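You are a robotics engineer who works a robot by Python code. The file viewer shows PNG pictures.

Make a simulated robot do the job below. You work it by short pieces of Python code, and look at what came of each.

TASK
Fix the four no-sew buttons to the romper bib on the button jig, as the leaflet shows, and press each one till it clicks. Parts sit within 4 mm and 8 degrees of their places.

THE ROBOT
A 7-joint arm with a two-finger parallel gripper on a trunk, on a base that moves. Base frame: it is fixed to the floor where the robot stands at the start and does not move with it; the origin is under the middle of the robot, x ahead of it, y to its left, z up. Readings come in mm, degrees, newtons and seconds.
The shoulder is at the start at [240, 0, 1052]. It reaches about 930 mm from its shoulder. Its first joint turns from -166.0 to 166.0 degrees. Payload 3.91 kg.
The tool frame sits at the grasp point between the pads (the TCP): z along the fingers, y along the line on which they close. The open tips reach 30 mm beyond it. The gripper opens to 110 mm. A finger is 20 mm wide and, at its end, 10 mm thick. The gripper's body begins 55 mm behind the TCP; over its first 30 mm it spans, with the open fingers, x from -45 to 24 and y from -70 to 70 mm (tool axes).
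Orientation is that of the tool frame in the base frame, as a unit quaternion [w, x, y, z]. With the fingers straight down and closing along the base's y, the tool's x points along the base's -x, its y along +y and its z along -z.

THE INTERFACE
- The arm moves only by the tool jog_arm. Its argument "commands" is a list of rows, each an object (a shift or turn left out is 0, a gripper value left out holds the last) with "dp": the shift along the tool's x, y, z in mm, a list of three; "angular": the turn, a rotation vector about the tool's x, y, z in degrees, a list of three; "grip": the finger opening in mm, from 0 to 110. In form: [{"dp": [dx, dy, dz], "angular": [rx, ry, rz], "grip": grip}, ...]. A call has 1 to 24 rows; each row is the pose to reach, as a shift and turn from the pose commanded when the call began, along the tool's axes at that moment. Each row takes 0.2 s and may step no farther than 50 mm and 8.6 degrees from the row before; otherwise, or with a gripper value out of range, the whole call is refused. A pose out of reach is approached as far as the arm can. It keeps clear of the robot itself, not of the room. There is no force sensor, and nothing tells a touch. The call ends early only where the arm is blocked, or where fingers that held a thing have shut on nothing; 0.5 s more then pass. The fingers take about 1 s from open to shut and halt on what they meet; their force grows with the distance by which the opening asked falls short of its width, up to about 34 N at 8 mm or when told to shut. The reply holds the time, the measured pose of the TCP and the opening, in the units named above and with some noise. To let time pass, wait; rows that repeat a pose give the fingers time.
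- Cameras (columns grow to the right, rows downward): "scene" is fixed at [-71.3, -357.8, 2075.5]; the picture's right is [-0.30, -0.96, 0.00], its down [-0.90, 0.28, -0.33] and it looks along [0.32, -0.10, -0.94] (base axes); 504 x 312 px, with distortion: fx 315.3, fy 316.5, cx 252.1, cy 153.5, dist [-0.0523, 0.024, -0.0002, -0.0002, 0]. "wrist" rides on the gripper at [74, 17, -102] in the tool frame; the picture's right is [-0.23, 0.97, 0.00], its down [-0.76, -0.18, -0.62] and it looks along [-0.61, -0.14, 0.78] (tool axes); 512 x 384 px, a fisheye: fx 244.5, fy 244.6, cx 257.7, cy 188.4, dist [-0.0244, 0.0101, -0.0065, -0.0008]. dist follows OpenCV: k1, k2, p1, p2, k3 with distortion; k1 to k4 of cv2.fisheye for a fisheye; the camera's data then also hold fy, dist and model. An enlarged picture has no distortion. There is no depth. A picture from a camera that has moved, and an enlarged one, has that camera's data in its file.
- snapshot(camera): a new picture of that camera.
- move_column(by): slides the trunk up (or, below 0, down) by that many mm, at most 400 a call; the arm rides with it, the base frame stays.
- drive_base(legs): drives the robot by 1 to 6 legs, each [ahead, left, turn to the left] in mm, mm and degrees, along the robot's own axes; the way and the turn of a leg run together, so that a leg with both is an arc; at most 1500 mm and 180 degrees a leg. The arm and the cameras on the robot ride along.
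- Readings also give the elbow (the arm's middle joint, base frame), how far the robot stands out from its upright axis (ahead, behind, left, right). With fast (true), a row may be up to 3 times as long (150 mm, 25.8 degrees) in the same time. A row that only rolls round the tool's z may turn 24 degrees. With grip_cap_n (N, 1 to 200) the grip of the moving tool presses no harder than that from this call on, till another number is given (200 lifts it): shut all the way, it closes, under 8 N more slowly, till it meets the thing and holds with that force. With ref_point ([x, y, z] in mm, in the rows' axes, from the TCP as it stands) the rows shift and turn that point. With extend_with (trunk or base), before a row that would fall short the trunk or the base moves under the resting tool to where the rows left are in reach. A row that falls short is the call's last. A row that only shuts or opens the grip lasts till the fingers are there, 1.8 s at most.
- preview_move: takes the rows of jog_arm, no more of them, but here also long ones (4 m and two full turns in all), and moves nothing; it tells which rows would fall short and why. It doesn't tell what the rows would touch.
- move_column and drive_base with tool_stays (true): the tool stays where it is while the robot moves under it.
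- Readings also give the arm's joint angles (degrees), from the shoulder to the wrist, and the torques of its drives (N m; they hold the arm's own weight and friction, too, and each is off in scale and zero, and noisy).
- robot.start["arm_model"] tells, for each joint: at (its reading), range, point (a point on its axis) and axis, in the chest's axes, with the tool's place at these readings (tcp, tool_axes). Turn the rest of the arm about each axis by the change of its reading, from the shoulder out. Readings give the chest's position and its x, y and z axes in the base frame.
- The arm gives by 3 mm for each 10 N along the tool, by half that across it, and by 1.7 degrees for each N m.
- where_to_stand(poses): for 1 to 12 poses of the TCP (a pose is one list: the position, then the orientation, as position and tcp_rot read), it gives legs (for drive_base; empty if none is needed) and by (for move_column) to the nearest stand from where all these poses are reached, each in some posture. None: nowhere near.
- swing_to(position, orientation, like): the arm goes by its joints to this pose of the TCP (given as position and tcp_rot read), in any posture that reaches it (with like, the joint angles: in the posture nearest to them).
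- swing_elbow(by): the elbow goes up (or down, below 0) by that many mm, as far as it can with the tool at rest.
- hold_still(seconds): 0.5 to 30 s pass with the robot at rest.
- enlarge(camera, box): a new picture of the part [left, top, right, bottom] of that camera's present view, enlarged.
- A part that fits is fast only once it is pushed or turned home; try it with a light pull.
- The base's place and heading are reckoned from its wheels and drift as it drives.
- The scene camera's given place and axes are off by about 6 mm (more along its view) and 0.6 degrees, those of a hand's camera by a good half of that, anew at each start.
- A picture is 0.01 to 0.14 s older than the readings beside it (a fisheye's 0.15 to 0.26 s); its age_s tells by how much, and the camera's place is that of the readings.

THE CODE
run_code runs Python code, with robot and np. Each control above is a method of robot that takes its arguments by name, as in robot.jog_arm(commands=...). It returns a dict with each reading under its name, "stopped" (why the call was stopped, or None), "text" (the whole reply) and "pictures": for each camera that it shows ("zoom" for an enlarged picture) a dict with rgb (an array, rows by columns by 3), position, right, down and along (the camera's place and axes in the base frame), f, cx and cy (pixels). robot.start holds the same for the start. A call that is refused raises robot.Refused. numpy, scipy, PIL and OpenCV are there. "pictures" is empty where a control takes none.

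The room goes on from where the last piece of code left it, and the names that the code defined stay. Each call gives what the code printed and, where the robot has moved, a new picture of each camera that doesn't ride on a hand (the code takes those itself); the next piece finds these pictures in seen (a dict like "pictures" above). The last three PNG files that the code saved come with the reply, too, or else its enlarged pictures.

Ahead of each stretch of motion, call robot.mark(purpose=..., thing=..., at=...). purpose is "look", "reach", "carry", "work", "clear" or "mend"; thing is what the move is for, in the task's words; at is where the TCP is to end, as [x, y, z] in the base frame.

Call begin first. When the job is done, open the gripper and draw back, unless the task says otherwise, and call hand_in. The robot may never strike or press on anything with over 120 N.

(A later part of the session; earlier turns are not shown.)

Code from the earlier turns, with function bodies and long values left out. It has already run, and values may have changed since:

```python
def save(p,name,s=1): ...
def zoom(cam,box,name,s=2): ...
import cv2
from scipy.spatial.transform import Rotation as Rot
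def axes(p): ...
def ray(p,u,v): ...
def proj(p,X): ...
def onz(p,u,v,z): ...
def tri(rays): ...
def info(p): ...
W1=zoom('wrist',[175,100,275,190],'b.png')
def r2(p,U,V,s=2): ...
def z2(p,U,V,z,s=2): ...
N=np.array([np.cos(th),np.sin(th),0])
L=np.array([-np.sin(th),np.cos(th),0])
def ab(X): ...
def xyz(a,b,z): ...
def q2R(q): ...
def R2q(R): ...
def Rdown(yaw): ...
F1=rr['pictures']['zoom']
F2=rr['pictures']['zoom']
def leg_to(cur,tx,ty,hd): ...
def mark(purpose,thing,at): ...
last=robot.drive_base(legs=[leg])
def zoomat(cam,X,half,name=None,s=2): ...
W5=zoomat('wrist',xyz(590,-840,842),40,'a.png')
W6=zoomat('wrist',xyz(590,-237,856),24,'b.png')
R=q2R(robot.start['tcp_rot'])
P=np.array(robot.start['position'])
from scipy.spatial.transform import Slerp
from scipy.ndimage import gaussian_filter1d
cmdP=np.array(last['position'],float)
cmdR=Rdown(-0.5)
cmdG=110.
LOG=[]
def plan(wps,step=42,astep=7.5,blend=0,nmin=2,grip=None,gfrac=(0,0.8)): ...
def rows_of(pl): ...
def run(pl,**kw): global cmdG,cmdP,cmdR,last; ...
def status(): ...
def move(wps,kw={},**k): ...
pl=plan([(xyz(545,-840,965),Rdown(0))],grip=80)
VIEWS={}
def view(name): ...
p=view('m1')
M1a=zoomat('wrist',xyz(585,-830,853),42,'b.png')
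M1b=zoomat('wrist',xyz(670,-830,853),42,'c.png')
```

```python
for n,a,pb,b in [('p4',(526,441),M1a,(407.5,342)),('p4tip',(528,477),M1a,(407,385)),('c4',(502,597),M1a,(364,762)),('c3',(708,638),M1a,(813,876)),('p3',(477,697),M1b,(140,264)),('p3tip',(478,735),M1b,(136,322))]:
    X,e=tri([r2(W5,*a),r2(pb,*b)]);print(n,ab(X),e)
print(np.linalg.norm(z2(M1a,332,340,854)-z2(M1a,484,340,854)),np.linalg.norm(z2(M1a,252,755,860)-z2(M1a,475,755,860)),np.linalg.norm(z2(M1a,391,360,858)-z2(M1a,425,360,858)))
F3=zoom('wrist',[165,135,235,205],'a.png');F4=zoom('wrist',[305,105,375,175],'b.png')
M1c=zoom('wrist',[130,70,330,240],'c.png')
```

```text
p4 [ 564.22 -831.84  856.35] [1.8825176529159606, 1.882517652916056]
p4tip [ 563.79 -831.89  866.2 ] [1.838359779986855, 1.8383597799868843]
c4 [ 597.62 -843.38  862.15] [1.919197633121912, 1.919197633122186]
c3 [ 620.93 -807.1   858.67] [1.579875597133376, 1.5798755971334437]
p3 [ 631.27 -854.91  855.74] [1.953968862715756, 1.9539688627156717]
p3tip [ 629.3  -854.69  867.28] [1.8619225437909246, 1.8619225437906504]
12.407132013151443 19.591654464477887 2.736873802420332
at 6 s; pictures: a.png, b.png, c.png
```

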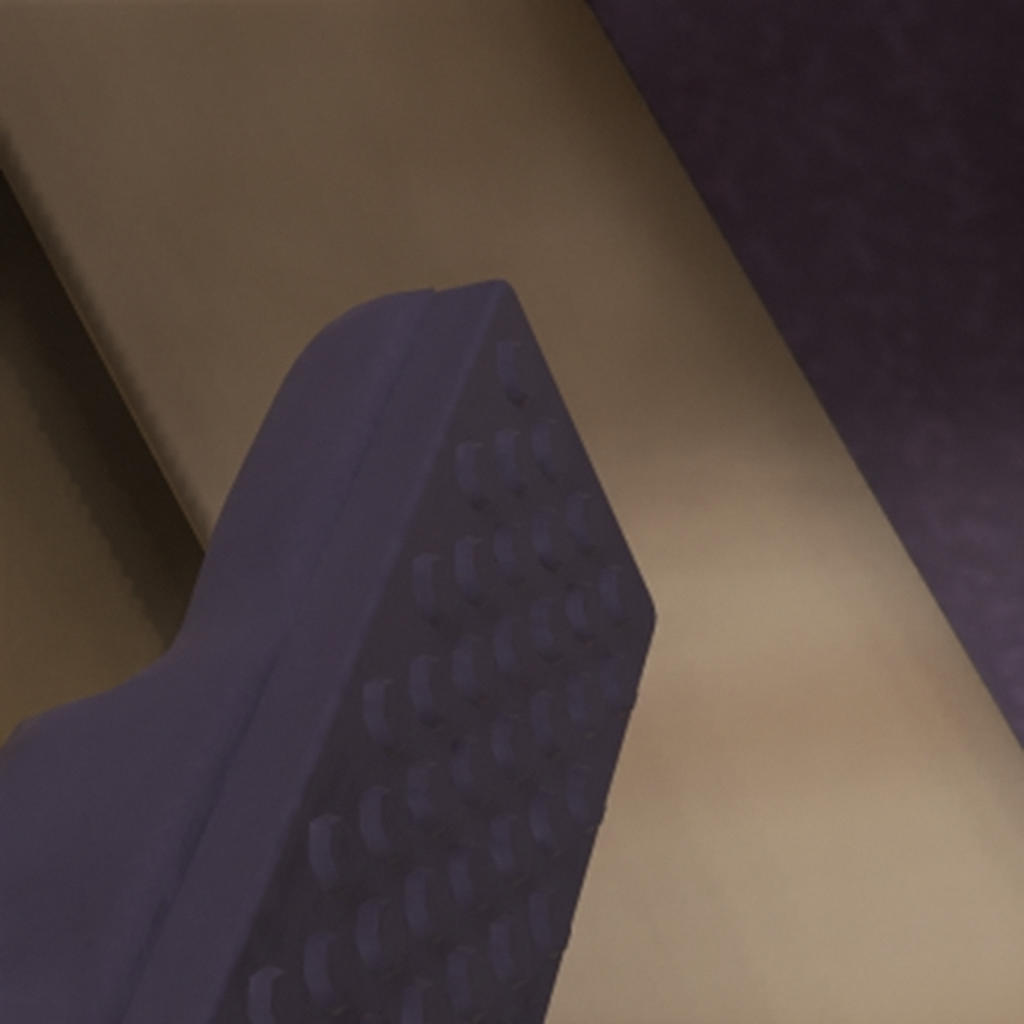

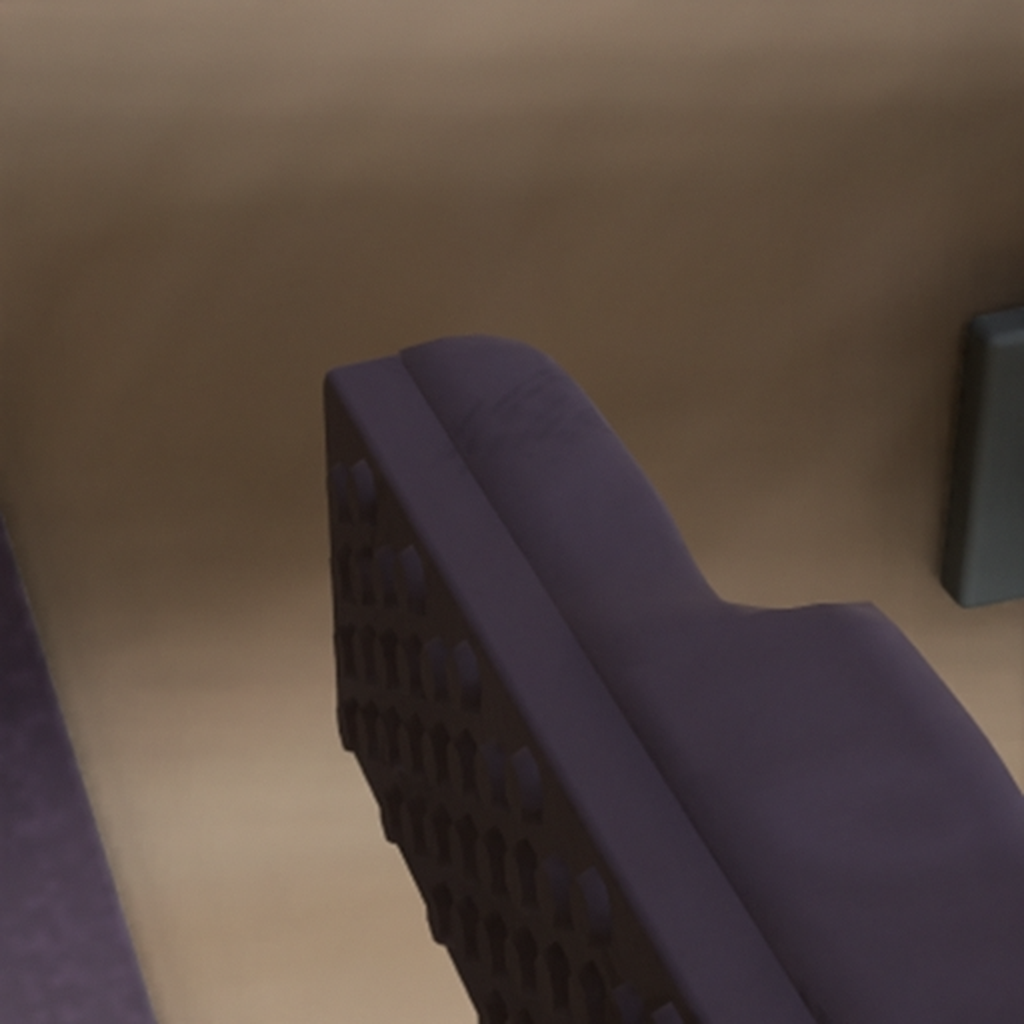

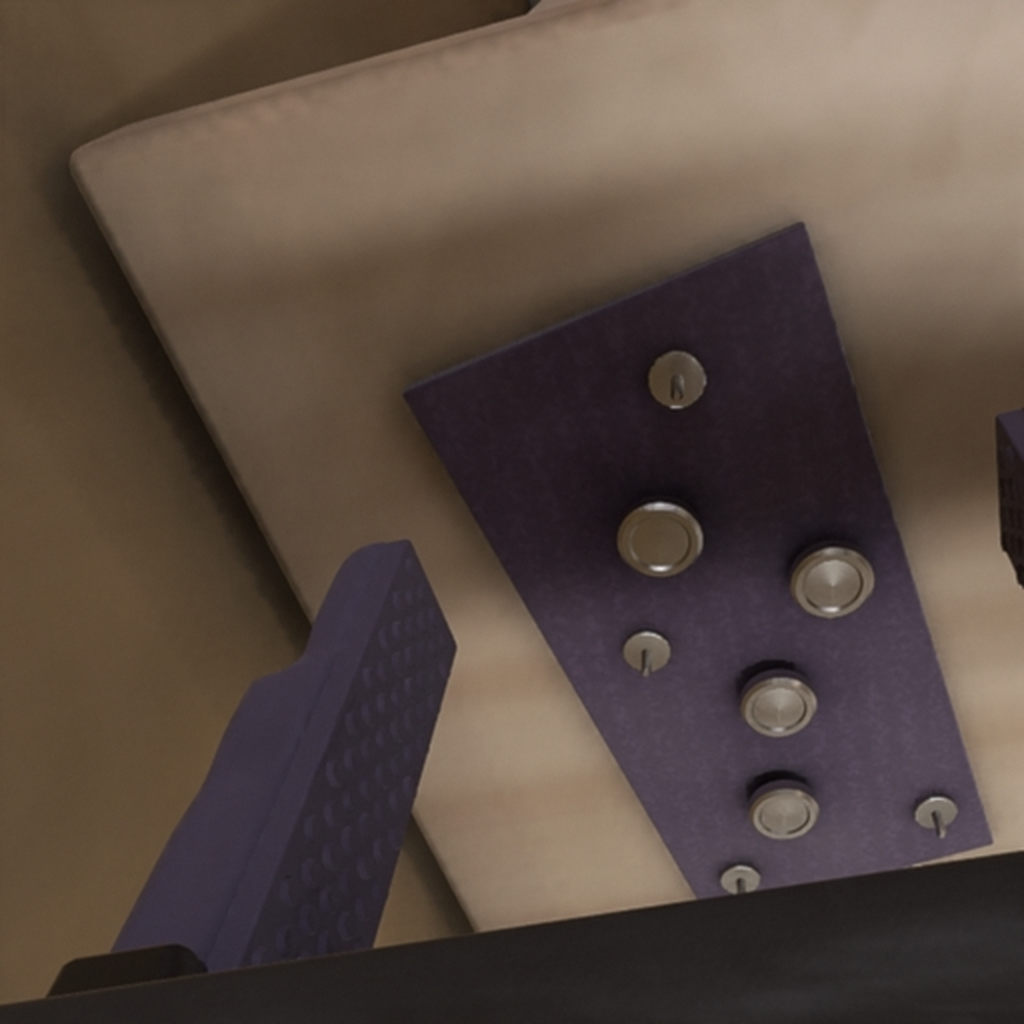

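```python
from scipy.optimize import least_squares
def cray(p,U,V,s=2):
    q=dict(p); q.update(position=np.zeros(3),right=[1,0,0],down=[0,1,0],along=[0,0,1]); return r2(q,U,V,s)[1]
tc0=np.array([74.,17,-102]); al=np.array([-0.6075,-0.1402,0.7818]); al/=np.linalg.norm(al); rg=np.cross([0,0,1.],al); rg=-rg/np.linalg.norm(rg); Rc0=np.array([rg,np.cross(al,rg),al]).T
print(Rc0.round(4).tolist())
VIEWS['s']=dict(rd=robot.start,pic=W1,odo=True); VIEWS['d']=dict(rd=dict(position=[-189.9,-814.1,1156.5],tcp_rot=[-0.001,0.274,0.962,0.0]),pic=W5)
def vpose(v):
    R1=q2R(v['rd']['tcp_rot']);P1=np.array(v['rd']['position'],float)
    R2=axes(v['pic'])@Rc0.T; P2=v['pic']['position']-R2@tc0
    return (P1+P2)/2,Rot.from_matrix([R1,R2]).mean().as_matrix()
OBS=[];FOBS=[]
def obs(vn,p,sig=1.5,**k):
    for n,uv in k.items(): OBS.append((vn,n,cray(p,*uv),sig/2/p['f']))
def fobs(p,w,sy,near,far=None):
    FOBS.append((w,sy,1,cray(p,*near)))
    if far: FOBS.append((w,sy,-1,cray(p,*far)))
fobs(F1,110.1,-1,(510,253),(651,528));fobs(F2,110.1,1,(299,412),(288,730));fobs(F3,80.05,-1,(508,277),(658,614));fobs(F4,80.05,1,(323,370),(338,722))
obs('s',W1,sNR=(416,470),sNL=(626,532),sFR=(317,668),sFL=(614,749),jNR=(274,325),jNL=(810,487),jFL=(688,835),jFR=(205,707),jNRb=(293,282))
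obs('d',W6,sNR=(433,499),sNL=(612,469),sFR=(296,647),sFL=(547,608),jNR=(341,459),jNL=(801,380),jFL=(598,639),jFR=(190,702),jNRb=(270,421))
obs('d',W5,p4=(526,441),p4t=(528,476),c4=(502,598),c3=(708,638),p3=(477,697),p3t=(478,734),mNR=(209,447),mNL=(670,306))
obs('m1',M1a,p4=(407.5,342),p4t=(407,385),c4=(364,762),c3=(813,876))
obs('m1',M1b,p3=(140,264),p3t=(136,322),c2=(502,419),c1=(516,711),p1=(930,703),p1t=(948,766),p2=(396,888))
obs('m1',M1c,mNR=(404,397),mNL=(803,223))
def BA(verbose=True):
    global tc,Rc,PT,VP,FP
    vn=sorted({o[0] for o in OBS}); pn=sorted(n for n in {o[1] for o in OBS} if len({o[0] for o in OBS if o[1]==n})>1)
    V0={v:vpose(VIEWS[v]) for v in vn}
    X0=[tri([(V0[o[0]][0]+V0[o[0]][1]@tc0,V0[o[0]][1]@Rc0@o[2]) for o in OBS if o[1]==n])[0] for n in pn]
    x0=np.r_[np.zeros(9+6*len(vn)),np.ravel(X0)]
    def un(x):
        t=tc0+x[:3];R=Rot.from_rotvec(x[3:6],degrees=True).as_matrix()@Rc0
        V={v:(V0[v][0]+x[9+6*i:12+6*i],Rot.from_rotvec(x[12+6*i:15+6*i],degrees=True).as_matrix()@V0[v][1]) for i,v in enumerate(vn)}
        X=dict(zip(pn,x[9+6*len(vn):].reshape(-1,3))); return t,R,V,X
    def res(x):
        t,R,V,X=un(x); r=[x[:3]/2.5,x[3:6]/0.3,x[6:9]/[.4,.5,.3]]
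        for i,v in enumerate(vn):
            r.append(x[9+6*i:15+6*i]/([8,8,.6,.1,.1,.6] if VIEWS[v].get('odo') else [.6,.6,.6,.1,.1,.1]))
        for w,sy,sx,d in FOBS:
            c=R.T@(np.array([sx*(10+x[6]),sy*(w/2+.8+x[7]),30+x[8]])-t); r.append((c[:2]/c[2]-d[:2]/d[2])/0.001)
        for v,n,d,sg in OBS:
            if n in X:
                c=R.T@(V[v][1].T@(X[n]-V[v][0])-t); r.append((c[:2]/c[2]-d[:2]/d[2])/sg)
        for grp in LEVEL:
            z=np.array([X[n][2] for n in grp if n in X])
            if len(z)>1: r.append((z-z.mean())/0.1)
        return np.concatenate(r)
    s=least_squares(res,x0,loss='soft_l1',f_scale=2); tc,Rc,VP,PT=un(s.x); FP=s.x[6:9]
    sd=np.sqrt(np.diag(np.linalg.inv(s.jac.T@s.jac)))
    if verbose:
        print('cost',s.cost,len(s.fun)-len(x0),'mount',tc,s.x[3:6],'sd',sd[:6],'finger',s.x[6:9])
        for i,v in enumerate(vn): print(v,s.x[9+6*i:15+6*i], (ab(VP[v][0]-VIEWS[v]['P']),Rot.from_matrix(VIEWS[v]['R'].T@VP[v][1]).as_rotvec(degrees=True)) if 'P' in VIEWS[v] else '')
        for n in pn: print(n,ab(PT[n]),end='; ')
        print()
LEVEL=[['sNR','sNL','sFR','sFL','jNR','jNL','jFL','jFR'],['p1','p2','p3','p4'],['p1t','p2t','p3t','p4t'],['c1','c2','c3','c4'],['mNR','mNL','mFR','mFL']]
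BA()
```

```text
[[-0.2249, -0.7618, -0.6075], [0.9744, -0.1758, -0.1402], [-0.0, -0.6235, 0.7818]]
cost 7.181343507968091 49 mount [ 74.12  13.33 -99.97] [ 0.25 -0.1   0.25] sd [0.55 0.36 0.8  0.11 0.16 0.08] finger [-0.3  -0.02 -0.03]
d [-0.28 -0.35  0.12 -0.06  0.01  0.  ] 
m1 [ 0.26  0.37 -0.03  0.03 -0.02 -0.06] (array([ 0.56, -0.3 , -1.39]), array([-0.29,  0.24, -0.01]))
s [ 3.37 -3.91 -0.08  0.    0.01  0.06] 
c3 [ 616.06 -813.37  863.79]; c4 [ 595.86 -849.26  863.79]; jFL [ 635.58 -193.64  863.51]; jFR [ 635.05 -294.57  863.51]; jNL [ 550.95 -193.18  863.5 ]; jNR [ 550.15 -294.1   863.51]; jNRb [ 550.2  -294.42  843.95]; mNL [ 539.75 -807.12  854.12]; mNR [ 554.39 -895.46  854.1 ]; p3 [ 629.27 -860.86  857.38]; p3t [ 628.53 -860.84  867.17]; p4 [ 563.12 -837.78  857.39]; p4t [ 562.64 -837.75  867.16]; sFL [ 619.5  -213.78  863.5 ]; sFR [ 619.01 -274.67  863.5 ]; sNL [ 570.69 -223.64  863.51]; sNR [ 570.29 -264.21  863.52];
at 6 s; pictures: none, as the robot has not moved
```

```python
def cal(p,P=None,R=None):
    if P is None: P,R=vpose(dict(rd=last,pic=p))
    q=dict(p); A=R@Rc; q.update(position=P+R@tc,right=A[:,0],down=A[:,1],along=A[:,2]); return q
def tool(p): return cal(p,np.zeros(3),np.eye(3))
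def wz(X,half,name=None,intool=False):
    p0=robot.snapshot(camera='wrist')['pictures']['wrist']
    u,v=proj(tool(p0) if intool else cal(p0),X)[0]
    box=[int(max(0,round(u-half))),int(max(0,round(v-half))),int(min(512,round(u+half))),int(min(384,round(v+half)))]
    p=robot.enlarge(camera='wrist',box=box)['pictures']['zoom']
    if name: save(p,name,2)
    return p
mark('reach','first button pin on the mat',xyz(568,-838,889))
move([(xyz(567.5,-837.5,912),Rdown(0))],grip=22,step=25)
p=view('m2')
M2a=wz(PT['p4']+12*N,45,'a.png'); M2b=wz(PT['p4']+10*N,110,'b.png')
```

```text
t 7.6 cmd [ 567.5 -837.5  912. ] meas-cmd [ 0.97 -0.24  0.2 ] rot [-0.33  0.09 -0.15] grip 22.3 q [8.3, 96.5, 87.0, 91.9, 83.3, 93.0, 79.1] tq [-1.66, 17.52, -8.75, 0.37, 0.06, -0.17, -0.06] col [-567.0, 115.0]
cam in cmd tool [  74.36   15.58 -101.3 ] [[-0.2267, -0.7628, -0.6056], [0.974, -0.1788, -0.1394], [-0.002, -0.6215, 0.7834]]
at 8 s; pictures: scene, a.png, b.png
```

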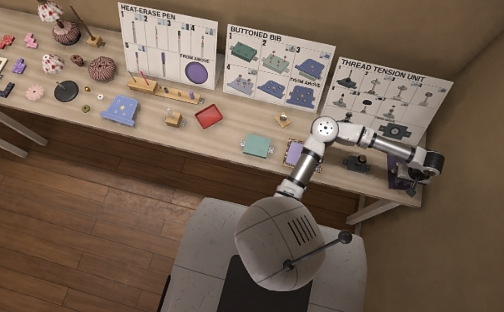

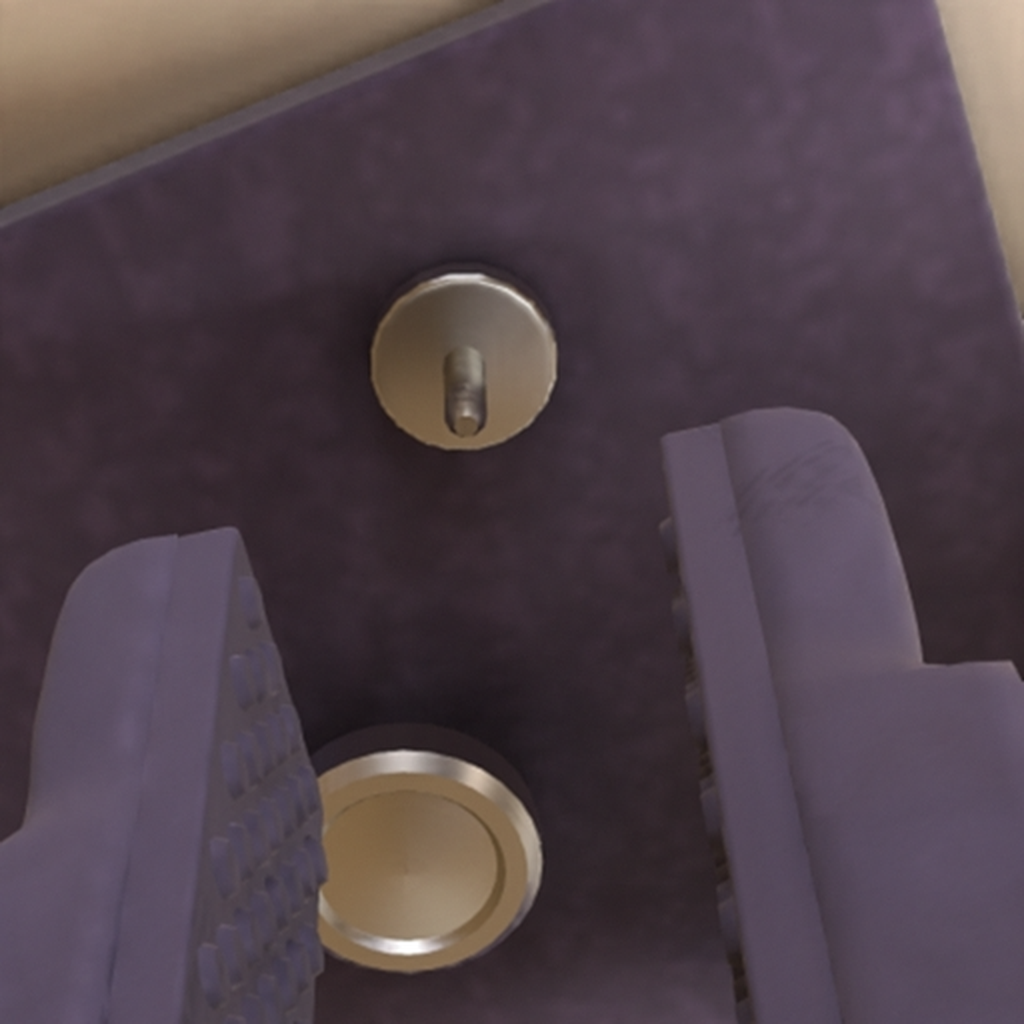

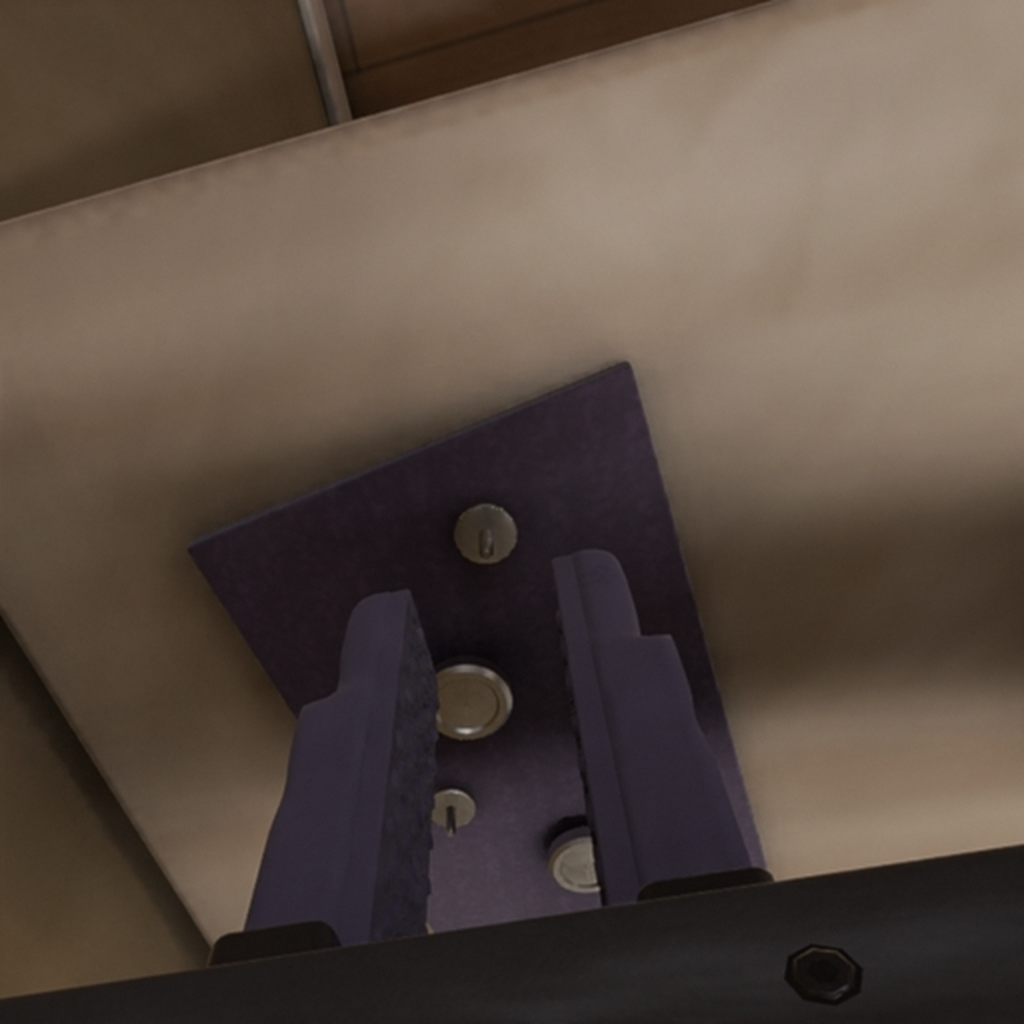

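```python
fobs(M2a,22.1,-1,(238,527),(324,797));fobs(M2a,22.1,1,(661,436))
obs('m2',M2a,p4=(464,364),p4t=(466,426),c4=(408,867))
obs('m2',M2b,mNR=(188,551),mNL=(628,363),p3=(452,808),p3t=(451,833),c3=(585,864))
BA()
from scipy.ndimage import map_coordinates,gaussian_filter
def rect(p,C,half,res=0.05,z=None):
    # top view of plane z through C: rows = -N (up is away), cols = -L
    n=int(2*half/res); g=(np.arange(n)+.5)*res-half
    A,B=np.meshgrid(-g,-g,indexing='ij'); X=np.array(C)+A[...,None]*N+B[...,None]*L
    uv=proj(p,X.reshape(-1,3)).reshape(n,n,2).astype(np.float32)
    return cv2.remap(p['rgb'],uv[...,0],uv[...,1],cv2.INTER_CUBIC)
def fitcirc(p,C,r,arc=(-110,110),w=1.0,sign=0,it=3,ex=None,ey=None,fixr=False):
    ex=N if ex is None else ex; ey=L if ey is None else ey
    C=np.array(C,float); g=gaussian_filter(p['rgb'].astype(float).mean(2),0.7)
    an=np.radians(np.arange(arc[0],arc[1],3.)); D=np.cos(an)[:,None]*ex+np.sin(an)[:,None]*ey
    for k in range(it):
        t=np.linspace(-w,w,61); X=C+D[:,None]*(r+t)[None,:,None]
        uv=proj(p,X.reshape(-1,3)); I=map_coordinates(g,[uv[:,1],uv[:,0]],order=3,mode='nearest').reshape(len(an),-1)
        G=np.gradient(I,axis=1); G=np.abs(G) if sign==0 else sign*G
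        rr=r+t[G.argmax(1)]; pts=np.c_[rr*np.cos(an),rr*np.sin(an)]; r0=r
        s=least_squares(lambda x:np.r_[np.hypot(*(pts-x[:2]).T)-x[2],(x[2]-r0)*(100 if fixr else 0)],[0,0,r],loss='cauchy',f_scale=0.08)
        C=C+s.x[0]*ex+s.x[1]*ey; r=s.x[2]; w=max(w*0.6,0.4)
    return C,r,float(np.median(np.abs(s.fun)))
for v,p in [('d',W5),('m1',M1a),('m2',M2a)]:
    q=cal(p,*VP[v])
    for n,r in [('p4',6),('c4',9.5)]:
        C,r,e=fitcirc(q,PT[n],r,sign=-1);print(v,n,ab(C),r,e)
print('pin in tool',VP['m2'][1].T@(PT['p4']-VP['m2'][0]))
```

```text
cost 249.93691085070233 71 mount [  73.98   13.26 -100.26] [ 0.23 -0.02  0.23] sd [0.38 0.31 0.48 0.1  0.15 0.07] finger [-0.33  0.04 -0.02]
d [-0.47 -0.32  0.05 -0.06  0.02  0.  ] 
m1 [ 0.29  0.38 -0.57  0.05 -0.01 -0.06] (array([ 0.58, -0.28, -1.92]), array([-0.31,  0.25, -0.01]))
m2 [ 0.14 -0.04  0.64 -0.01 -0.   -0.02] (array([ 0.32, -0.73,  0.29]), array([-0.23,  0.1 , -0.  ]))
s [ 2.98 -3.45 -0.1   0.    0.01  0.01] 
c3 [ 616.6  -813.37  862.34]; c4 [ 596.27 -849.25  862.35]; jFL [ 634.54 -193.75  863.34]; jFR [ 633.99 -294.67  863.34]; jNL [ 549.99 -193.19  863.34]; jNR [ 549.17 -294.15  863.35]; jNRb [ 549.16 -294.48  843.84]; mNL [ 539.69 -807.2   852.95]; mNR [ 554.49 -895.64  852.94]; p3 [ 629.71 -860.91  855.92]; p3t [ 629.03 -860.9   865.67]; p4 [ 563.3  -837.78  855.94]; p4t [ 562.92 -837.76  865.67]; sFL [ 618.48 -213.87  863.34]; sFR [ 617.97 -274.76  863.34]; sNL [ 569.71 -223.68  863.35]; sNR [ 569.3  -264.26  863.36]; 
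d p4 [ 563.78 -837.93  855.94] 5.7544781748888525 0.05536566338339721
d c4 [ 597.43 -849.69  862.35] 8.496445366772042 0.03971656667822643
m1 p4 [ 563.21 -837.8   855.94] 5.973661157775939 0.023708257698554114
m1 c4 [ 595.71 -849.36  862.35] 9.534740922230178 0.10734831722094818
m2 p4 [ 563.26 -837.81  855.94] 5.966498767062834 0.01469800609580929
m2 c4 [ 596.12 -849.15  862.35] 9.406113614382102 0.05735791202354257
pin in tool [ 4.43  0.22 56.36]
at 8 s; pictures: none, as the robot has not moved
```

```python
print(proj(tool(M2a),[[9.7,-11.85,30],[-9.7,-11.85,30],[9.7,11.85,30]])*2+.5)
FOBS=[f for f in FOBS if not (f[0]==22.1 and f[2]==-1)]
BA()
def resid():
    for v,n,d,sg in OBS:
        if n in PT:
            c=Rc.T@(VP[v][1].T@(PT[n]-VP[v][0])-tc); e=(c[:2]/c[2]-d[:2]/d[2])/sg
            if abs(e).max()>2: print(v,n,e)
resid()
for v,p in [('m1',M1a),('m2',M2a)]:
    q=cal(p,*VP[v])
    for n,r in [('p4',6),('c4',9.5)]:
        C,r,e=fitcirc(q,PT[n],r,sign=-1);print(v,n,ab(C),r,e)
print('pin in tool',VP['m2'][1].T@(PT['p4']-VP['m2'][0]))
```

```text
[[238.43 525.29]
 [324.72 808.54]
 [659.2  435.96]]
cost 243.82918043471307 69 mount [  74.03   13.27 -100.3 ] [ 0.23 -0.01  0.24] sd [0.39 0.31 0.5  0.1  0.15 0.07] finger [-0.29  0.06 -0.02]
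d [-0.46 -0.31  0.06 -0.06  0.02  0.01] 
m1 [ 0.29  0.37 -0.58  0.05 -0.01 -0.06] (array([ 0.58, -0.29, -1.93]), array([-0.31,  0.25, -0.01]))
m2 [ 0.13 -0.04  0.63 -0.01 -0.   -0.01] (array([ 0.32, -0.74,  0.28]), array([-0.23,  0.1 , -0.  ]))
s [ 3.03 -3.5  -0.09  0.    0.01  0.01] 
c3 [ 616.54 -813.37  862.35]; c4 [ 596.21 -849.25  862.36]; jFL [ 634.46 -193.84  863.44]; jFR [ 633.9  -294.74  863.44]; jNL [ 549.93 -193.27  863.43]; jNR [ 549.1  -294.21  863.44]; jNRb [ 549.09 -294.54  843.94]; mNL [ 539.63 -807.19  852.97]; mNR [ 554.4  -895.64  852.95]; p3 [ 629.64 -860.91  855.93]; p3t [ 628.96 -860.91  865.67]; p4 [ 563.23 -837.78  855.94]; p4t [ 562.86 -837.76  865.68]; sFL [ 618.4  -213.95  863.43]; sFR [ 617.89 -274.83  863.43]; sNL [ 569.64 -223.76  863.44]; sNR [ 569.23 -264.33  863.45]; 
m2 c3 [ 42.08 -77.64]
m1 p4 [ 563.14 -837.8   855.94] 5.972424434449096 0.025211242863692362
m1 c4 [ 595.64 -849.36  862.36] 9.534262070205713 0.10734831284967683
m2 p4 [ 563.19 -837.8   855.94] 5.9674015912447835 0.014523211129242597
m2 c4 [ 596.03 -849.17  862.36] 9.423247830896837 0.05907090661487402
pin in tool [ 4.49  0.23 56.34]
at 8 s; pictures: none, as the robot has not moved
```

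```python
OBS=[(o[0],'c2',o[2],o[3]) if (o[0]=='m2' and o[1]=='c3') else o for o in OBS]
BA();resid()
for v,p in [('m1',M1a),('m2',M2a)]:
    q=cal(p,*VP[v])
    for n,r in [('p4',6)]:
        C,r,e=fitcirc(q,PT[n],r,sign=-1);print(v,n,ab(C),r,e)
print('pin in tool',VP['m2'][1].T@(PT['p4']-VP['m2'][0]))
q=cal(M1b,*VP['m1']); ZP=PT['p4'][2]; ZC=PT['c4'][2]
PIN={'p4':PT['p4'],'p3':PT['p3']}
for n,uv in dict(p3=(140,264),p1=(930,703),p2=(396,888)).items():
    C,r,e=fitcirc(q,z2(q,*uv,ZP),6,arc=(-180,180),sign=-1); print(n,ab(C),ab(z2(q,*uv,ZP)),r,e); PIN[n]=z2(q,*uv,ZP)
CAP={'c4':PT['c4'],'c3':PT['c3'],'c2':z2(q,502,419,ZC),'c1':z2(q,516,711,ZC)}
for n in CAP: print(n,ab(CAP[n]))
```

```text
cost 13.544985553872237 69 mount [  74.05   13.25 -100.29] [ 0.22 -0.02  0.24] sd [0.39 0.31 0.5  0.1  0.15 0.07] finger [-0.29  0.06 -0.02]
d [-0.49 -0.31  0.05 -0.06  0.03  0.01] 
m1 [ 0.37  0.35 -0.68  0.05  0.01 -0.05] (array([ 0.66, -0.26, -2.03]), array([-0.29,  0.27, -0.03]))
m2 [ 0.08 -0.02  0.75 -0.01 -0.05 -0.04] (array([ 0.27, -0.75,  0.4 ]), array([-0.25,  0.06,  0.02]))
s [ 2.93 -3.39 -0.09  0.    0.01  0.02] 
c2 [ 650.1  -831.46  862.1 ]; c3 [ 616.59 -813.23  862.1 ]; c4 [ 596.4  -849.29  862.11]; jFL [ 634.39 -193.7   863.36]; jFR [ 633.85 -294.62  863.36]; jNL [ 549.84 -193.15  863.36]; jNR [ 549.02 -294.11  863.37]; jNRb [ 549.02 -294.44  843.86]; mNL [ 539.67 -807.17  852.88]; mNR [ 554.45 -895.65  852.86]; p3 [ 629.67 -860.89  855.87]; p3t [ 628.99 -860.88  865.61]; p4 [ 563.29 -837.77  855.88]; p4t [ 562.91 -837.75  865.61]; sFL [ 618.33 -213.82  863.36]; sFR [ 617.83 -274.71  863.36]; sNL [ 569.56 -223.64  863.37]; sNR [ 569.16 -264.22  863.38]; 
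m1 p4 [ 563.17 -837.79  855.88] 5.970999670695501 0.024023962766362317
m2 p4 [ 563.26 -837.8   855.88] 5.974292218400387 0.014148536996247962
pin in tool [ 4.42  0.22 56.52]
p3 [ 629.62 -860.94  855.88] [ 629.71 -860.91  855.88] 5.878232278116302 0.039725689405919695
p1 [ 702.76 -794.81  855.88] [ 702.63 -794.95  855.88] 5.894576883841305 0.04327751465500729
p2 [ 717.68 -854.14  855.88] [ 717.76 -854.1   855.88] 5.856767200288684 0.06719849181685777
c4 [ 596.4  -849.29  862.11]
c3 [ 616.59 -813.23  862.1 ]
c2 [ 650.16 -831.39  862.11]
c1 [ 687.77 -836.34  862.11]
at 8 s; pictures: none, as the robot has not moved
```

```python
UP=np.array([0,0,1.])
move([(cmdP+VP['m2'][1]@np.array([-0.3,0.2,24]),cmdR)],step=15,grip=16)
p=view('m3'); M3a=wz(PT['p4'],42,'a.png'); M3b=wz(PT['p4']+10*N,120,'b.png')
EX=np.array([-1.,0,0]);EY=np.array([0,1.,0])
q=tool(M3a)
for z in (31.5,32.5,33.5): print(fitcirc(q,[4.7,0,z],6,sign=-1,ex=EX,ey=EY,w=1.5,it=4))
```

```text
t 8.9 cmd [ 567.77 -837.19  888.  ] meas-cmd [ 0.5  -0.78 -0.5 ] rot [-0.33  0.09 -0.15] grip 16.4 q [8.1, 94.8, 88.8, 92.6, 85.1, 91.1, 78.8] tq [-0.64, 17.55, -8.3, 0.75, 0.03, -0.14, 0.07] col [-567.0, 115.0]
cam in cmd tool [  73.82   17.98 -101.  ] [[-0.2256, -0.7628, -0.6061], [0.9742, -0.1781, -0.1384], [-0.0024, -0.6217, 0.7833]]
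(array([ 4.4 , -0.98, 31.5 ]), np.float64(5.861263101290007), 0.04038618810579209)
(array([ 3.87, -1.09, 32.5 ]), np.float64(5.905187687901637), 0.03890457196473118)
(array([ 3.35, -1.2 , 33.5 ]), np.float64(5.949257083238253), 0.039339154957696465)
at 9 s; pictures: scene, a.png, b.png
```

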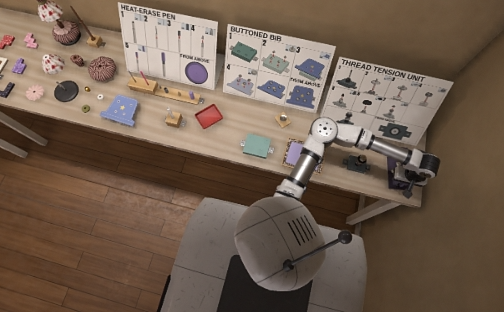

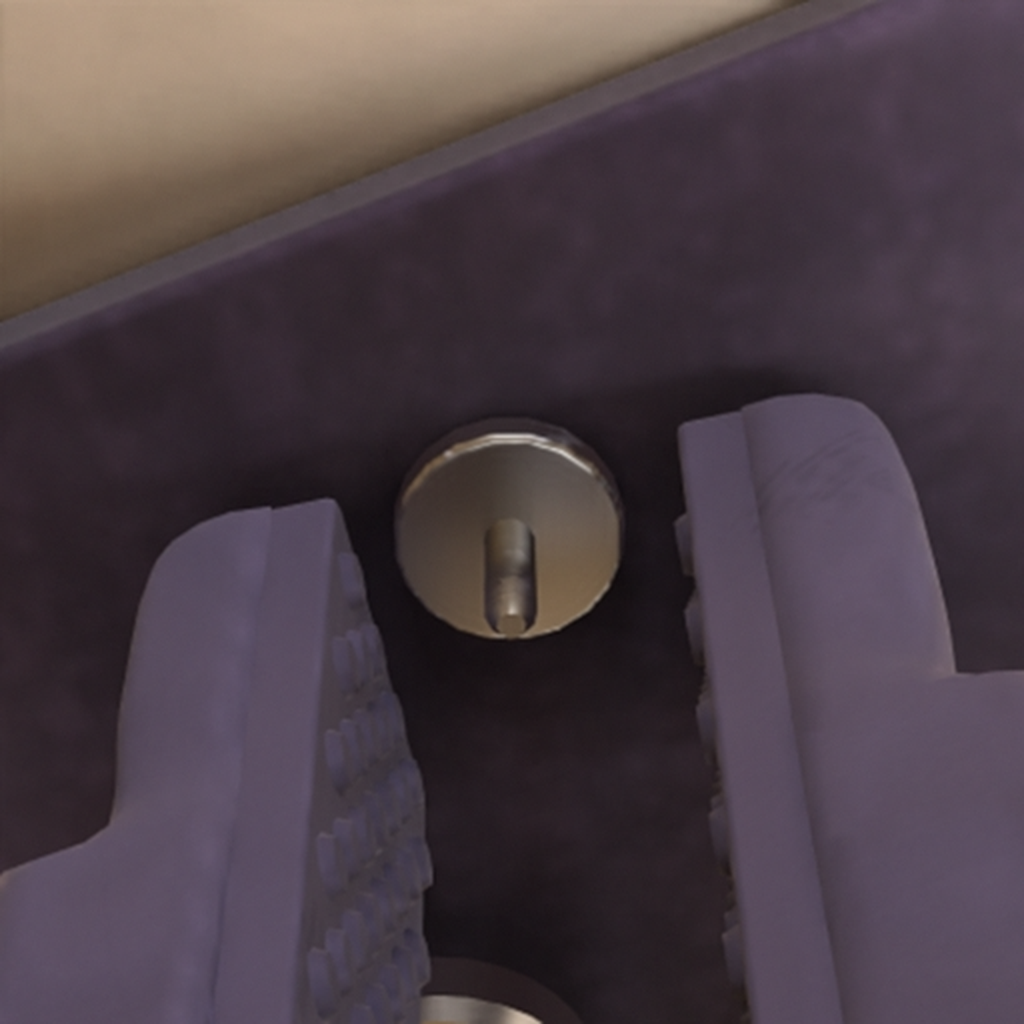

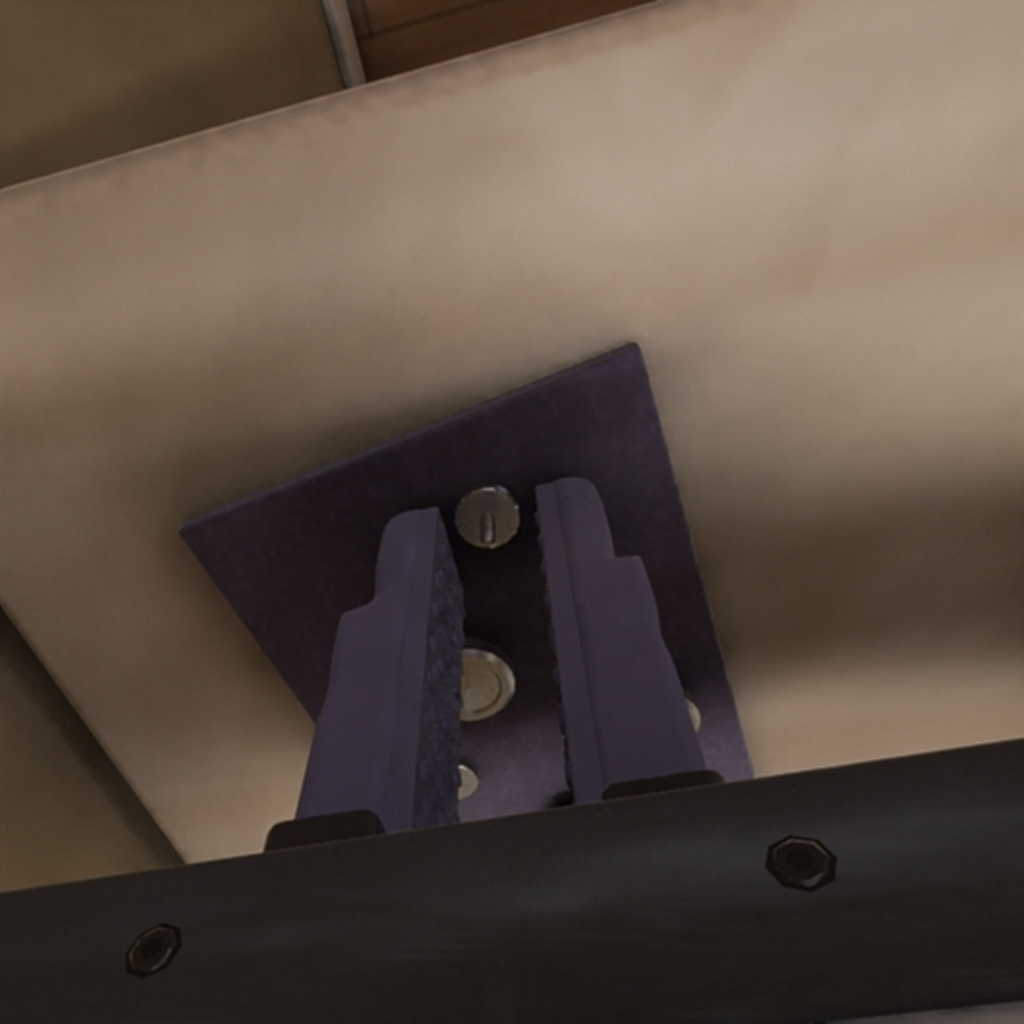

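```python
obs('m3',M3a,p4=(509,541),p4t=(512,624))
obs('m3',M3b,mNR=(180,531),mNL=(638,345))
fobs(M3a,16.2,-1,(336,497));fobs(M3a,16.2,1,(679,424))
BA();resid()
print('pin in tool',VP['m3'][1].T@(PT['p4']-VP['m3'][0]))
```

```text
cost 15.515873646706988 81 mount [  74.03   13.18 -100.28] [ 0.21 -0.01  0.23] sd [0.35 0.29 0.45 0.09 0.14 0.07] finger [-0.29  0.05 -0.02]
d [-0.5  -0.33  0.04 -0.07  0.03  0.01] 
m1 [ 0.39  0.36 -0.69  0.05  0.01 -0.05] (array([ 0.67, -0.24, -2.04]), array([-0.29,  0.27, -0.02]))
m2 [ 0.11  0.01  0.72 -0.01 -0.05 -0.05] (array([ 0.27, -0.71,  0.37]), array([-0.25,  0.06,  0.03]))
m3 [-0.03 -0.02  0.02  0.01  0.01  0.01] (array([ 0.23,  0.19, -0.82]), array([-0.25,  0.11, -0.07]))
s [ 2.93 -3.39 -0.08  0.    0.01  0.02] 
c2 [ 650.17 -831.43  862.  ]; c3 [ 616.65 -813.21  862.  ]; c4 [ 596.45 -849.27  862.01]; jFL [ 634.34 -193.64  863.36]; jFR [ 633.8  -294.57  863.36]; jNL [ 549.8  -193.09  863.35]; jNR [ 548.99 -294.05  863.36]; jNRb [ 548.99 -294.38  843.85]; mNL [ 539.65 -807.19  852.82]; mNR [ 554.37 -895.61  852.8 ]; p3 [ 629.51 -860.81  856.06]; p3t [ 629.2  -860.91  865.32]; p4 [ 563.25 -837.75  856.07]; p4t [ 563.02 -837.73  865.32]; sFL [ 618.29 -213.77  863.35]; sFR [ 617.78 -274.66  863.35]; sNL [ 569.52 -223.58  863.36]; sNR [ 569.12 -264.17  863.37]; 
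pin in tool [ 4.69 -0.88 31.11]
at 9 s; pictures: none, as the robot has not moved
```

```python
run([(cmdP,cmdR,0)],grip_cap_n=15)
H1=wz([5,0,31],42,'a.png',intool=True)
```

```text
t 10.0 cmd [ 567.77 -837.19  888.  ] meas-cmd [ 0.46 -0.92 -0.6 ] rot [-0.22  0.06 -0.15] grip 1.3 q [8.1, 94.8, 88.8, 92.6, 85.1, 91.1, 78.8] tq [-0.73, 18.03, -9.36, 0.12, -0.11, -0.08, -0.03] col [-567.0, 115.0]
at 10 s; pictures: scene, a.png
```

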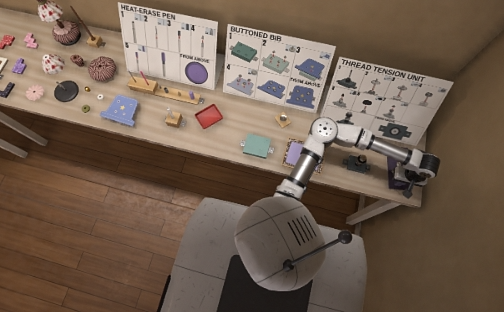

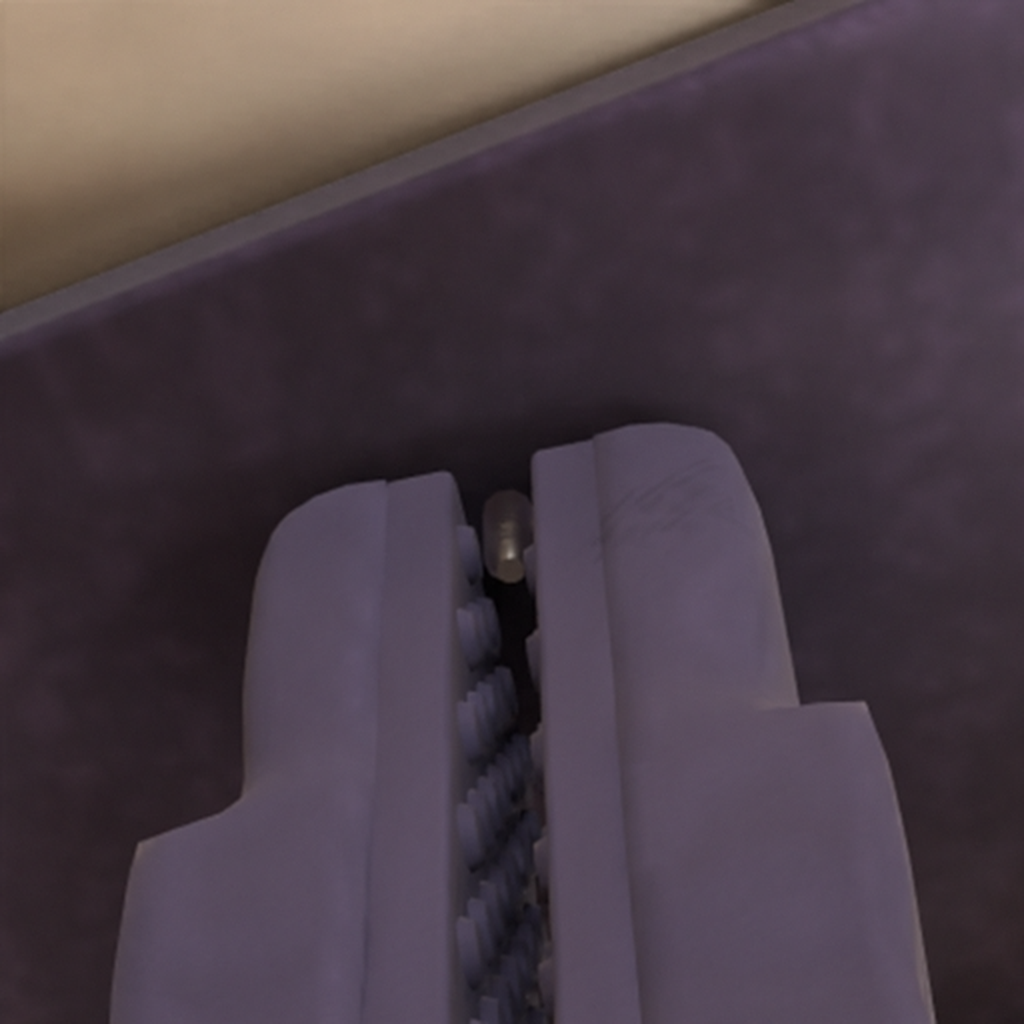

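```python
def ony(p,U,V,y=0):
    o,d=r2(tool(p),U,V); return o+d*(y-o[1])/d[1]
print(z2(tool(H1),510,570,21.8),z2(tool(H1),507,511,31.1),z2(tool(M3a),512,624,21.8))
mark('carry','first button pin to the jig',PT['sFL']+5*N+32*UP)
a0=ab(cmdP)
move([(xyz(a0[0],a0[1],985),cmdR),(xyz(580,-665,1010),cmdR),(xyz(615,-260,975),cmdR),(xyz(620,-216,930),cmdR)],blend=25,step=46)
p=view('j1'); save(p,'a.png',2)
J1=wz(xyz(592,-243,868),105,'b.png'); H2=wz([5,0,31],42,'c.png',intool=True)
```

```text
[ 7.87  0.42 21.8 ] [ 6.23  0.04 31.1 ] [ 5.02 -0.77 21.8 ]
t 14.1 cmd [ 620. -216.  930.] meas-cmd [ 0.2  2.  -0.2] rot [ 0.19 -0.17  0.07] grip 0.0 q [-87.5, 95.9, 80.1, 121.5, 79.6, 95.0, 144.7] tq [-0.53, 14.12, -7.68, -0.12, 0.04, -0.14, -0.09] col [-567.0, 115.0]
cam in cmd tool [  74.87   20.07 -102.  ] [[-0.229, -0.7589, -0.6096], [0.9734, -0.177, -0.1454], [0.0024, -0.6266, 0.7793]]
at 14 s; pictures: scene, a.png, b.png, c.png
```

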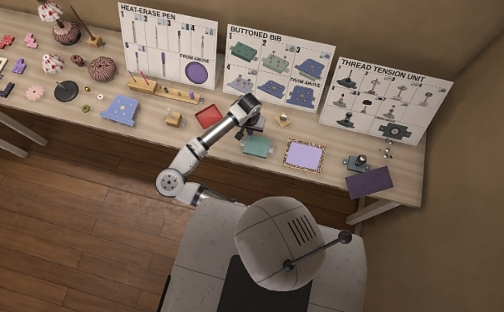

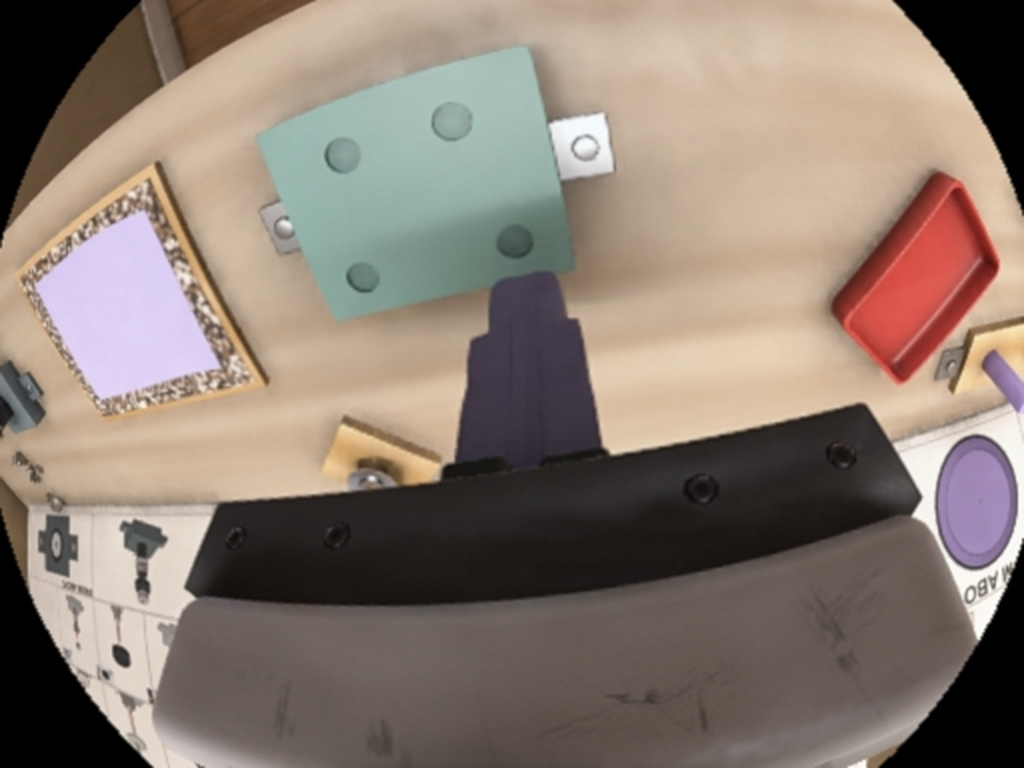

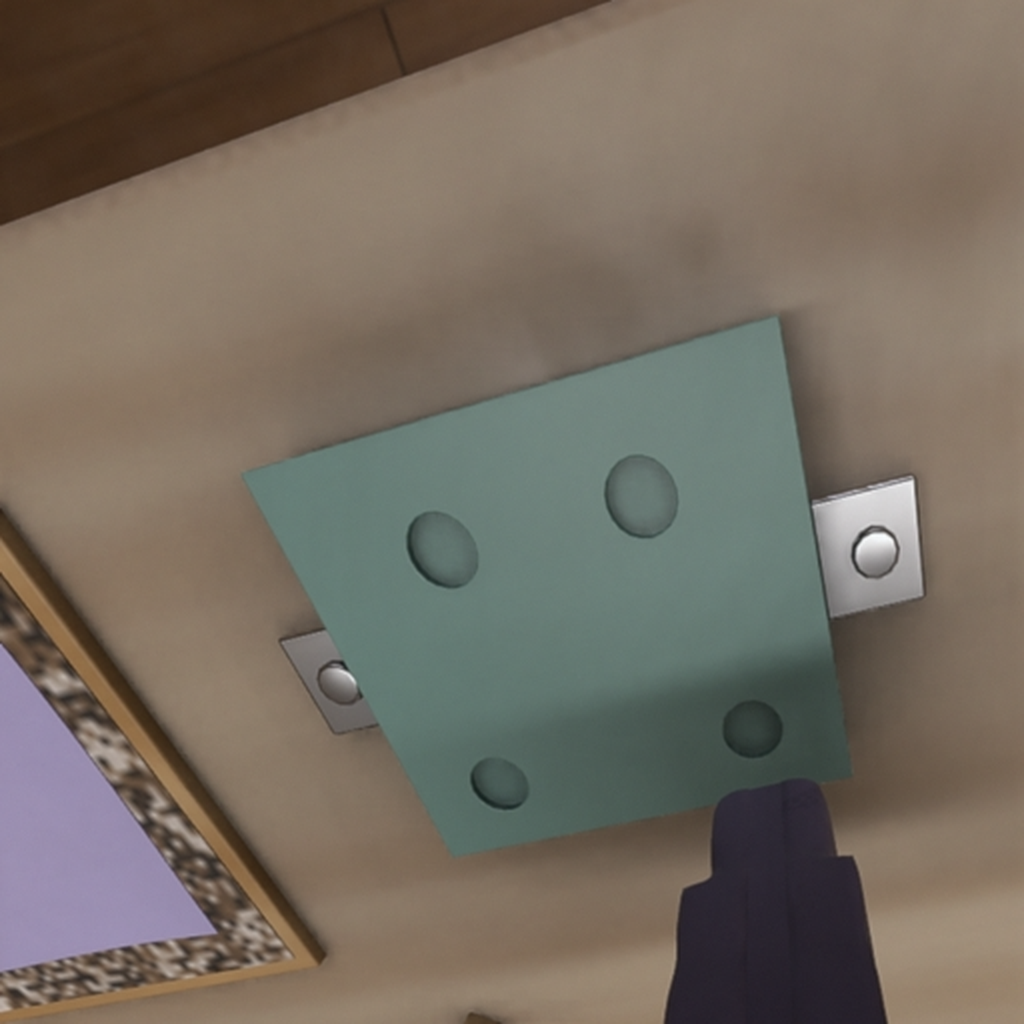

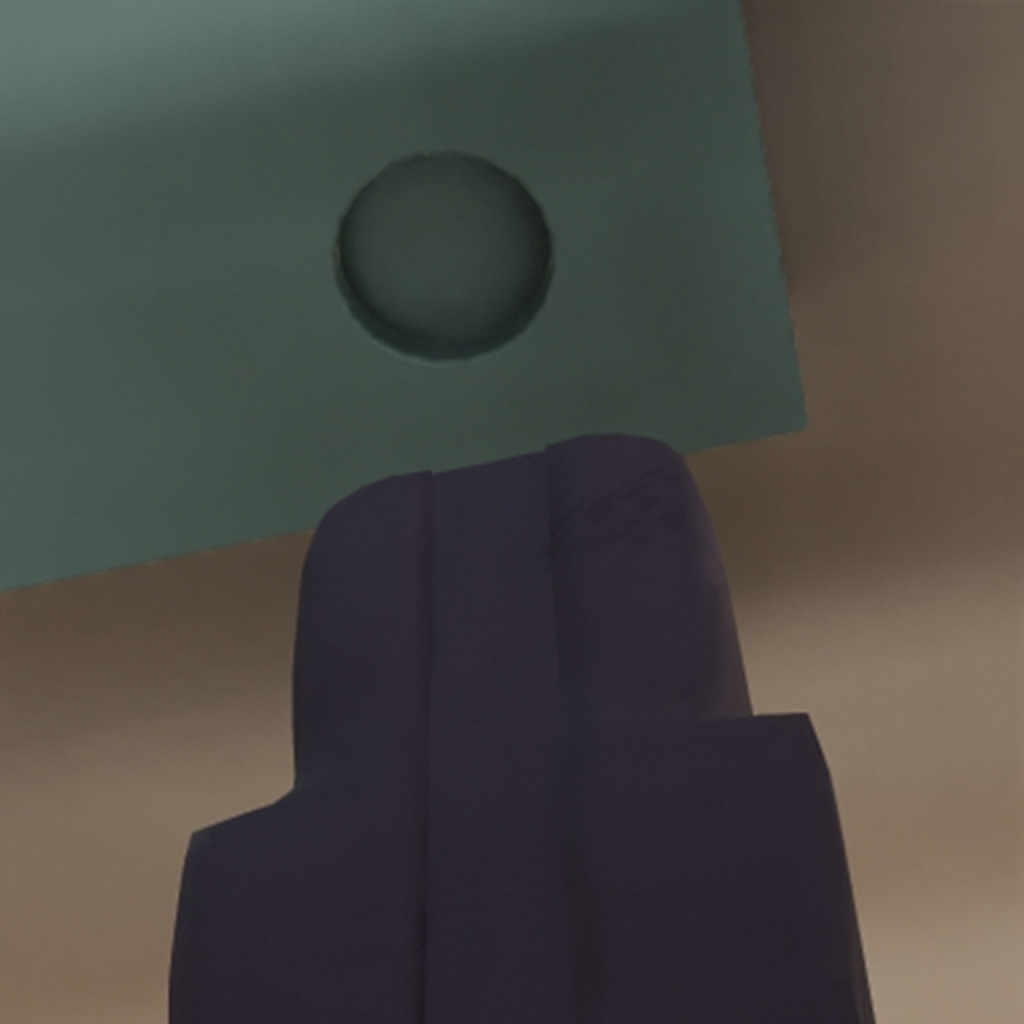

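```python
S7=zoom('scene',[325,125,445,205],'a.png')
S8=zoom('scene',[360,132,420,170],'b.png')
W7=zoom('wrist',[0,205,50,270],'c.png')
print(last['text'])
```

```text
clock: 14.1
position: [419.2, -504.7, 929.8]
tcp_rot: [0.001, 0.27, 0.963, -0.002]
grip_width: 0.0
joint angles: [-87.5, 95.9, 80.1, 121.5, 79.6, 95.0, 144.7]
joint torques: [-0.53, 14.12, -7.68, -0.12, 0.04, -0.14, -0.09]
elbow: [242.1, -189.9, 1095.8]
joints allow a turn about the tool's z of: [30.0, -170.0]
trunk travel left (down, up): [-567.0, 115.0]
robot x, y, heading: [-190.3, -340.0, -31.8]
stands out: [654.0, 340.0, 425.0, 340.0]
chest position: [-70.9, -413.6, 1050.5]
chest axes: [[0.8515, -0.5243, 0.0], [0.5243, 0.8515, 0.0], [0.0, 0.0, 1.0]]
at 14 s; pictures: a.png, b.png, c.png
```

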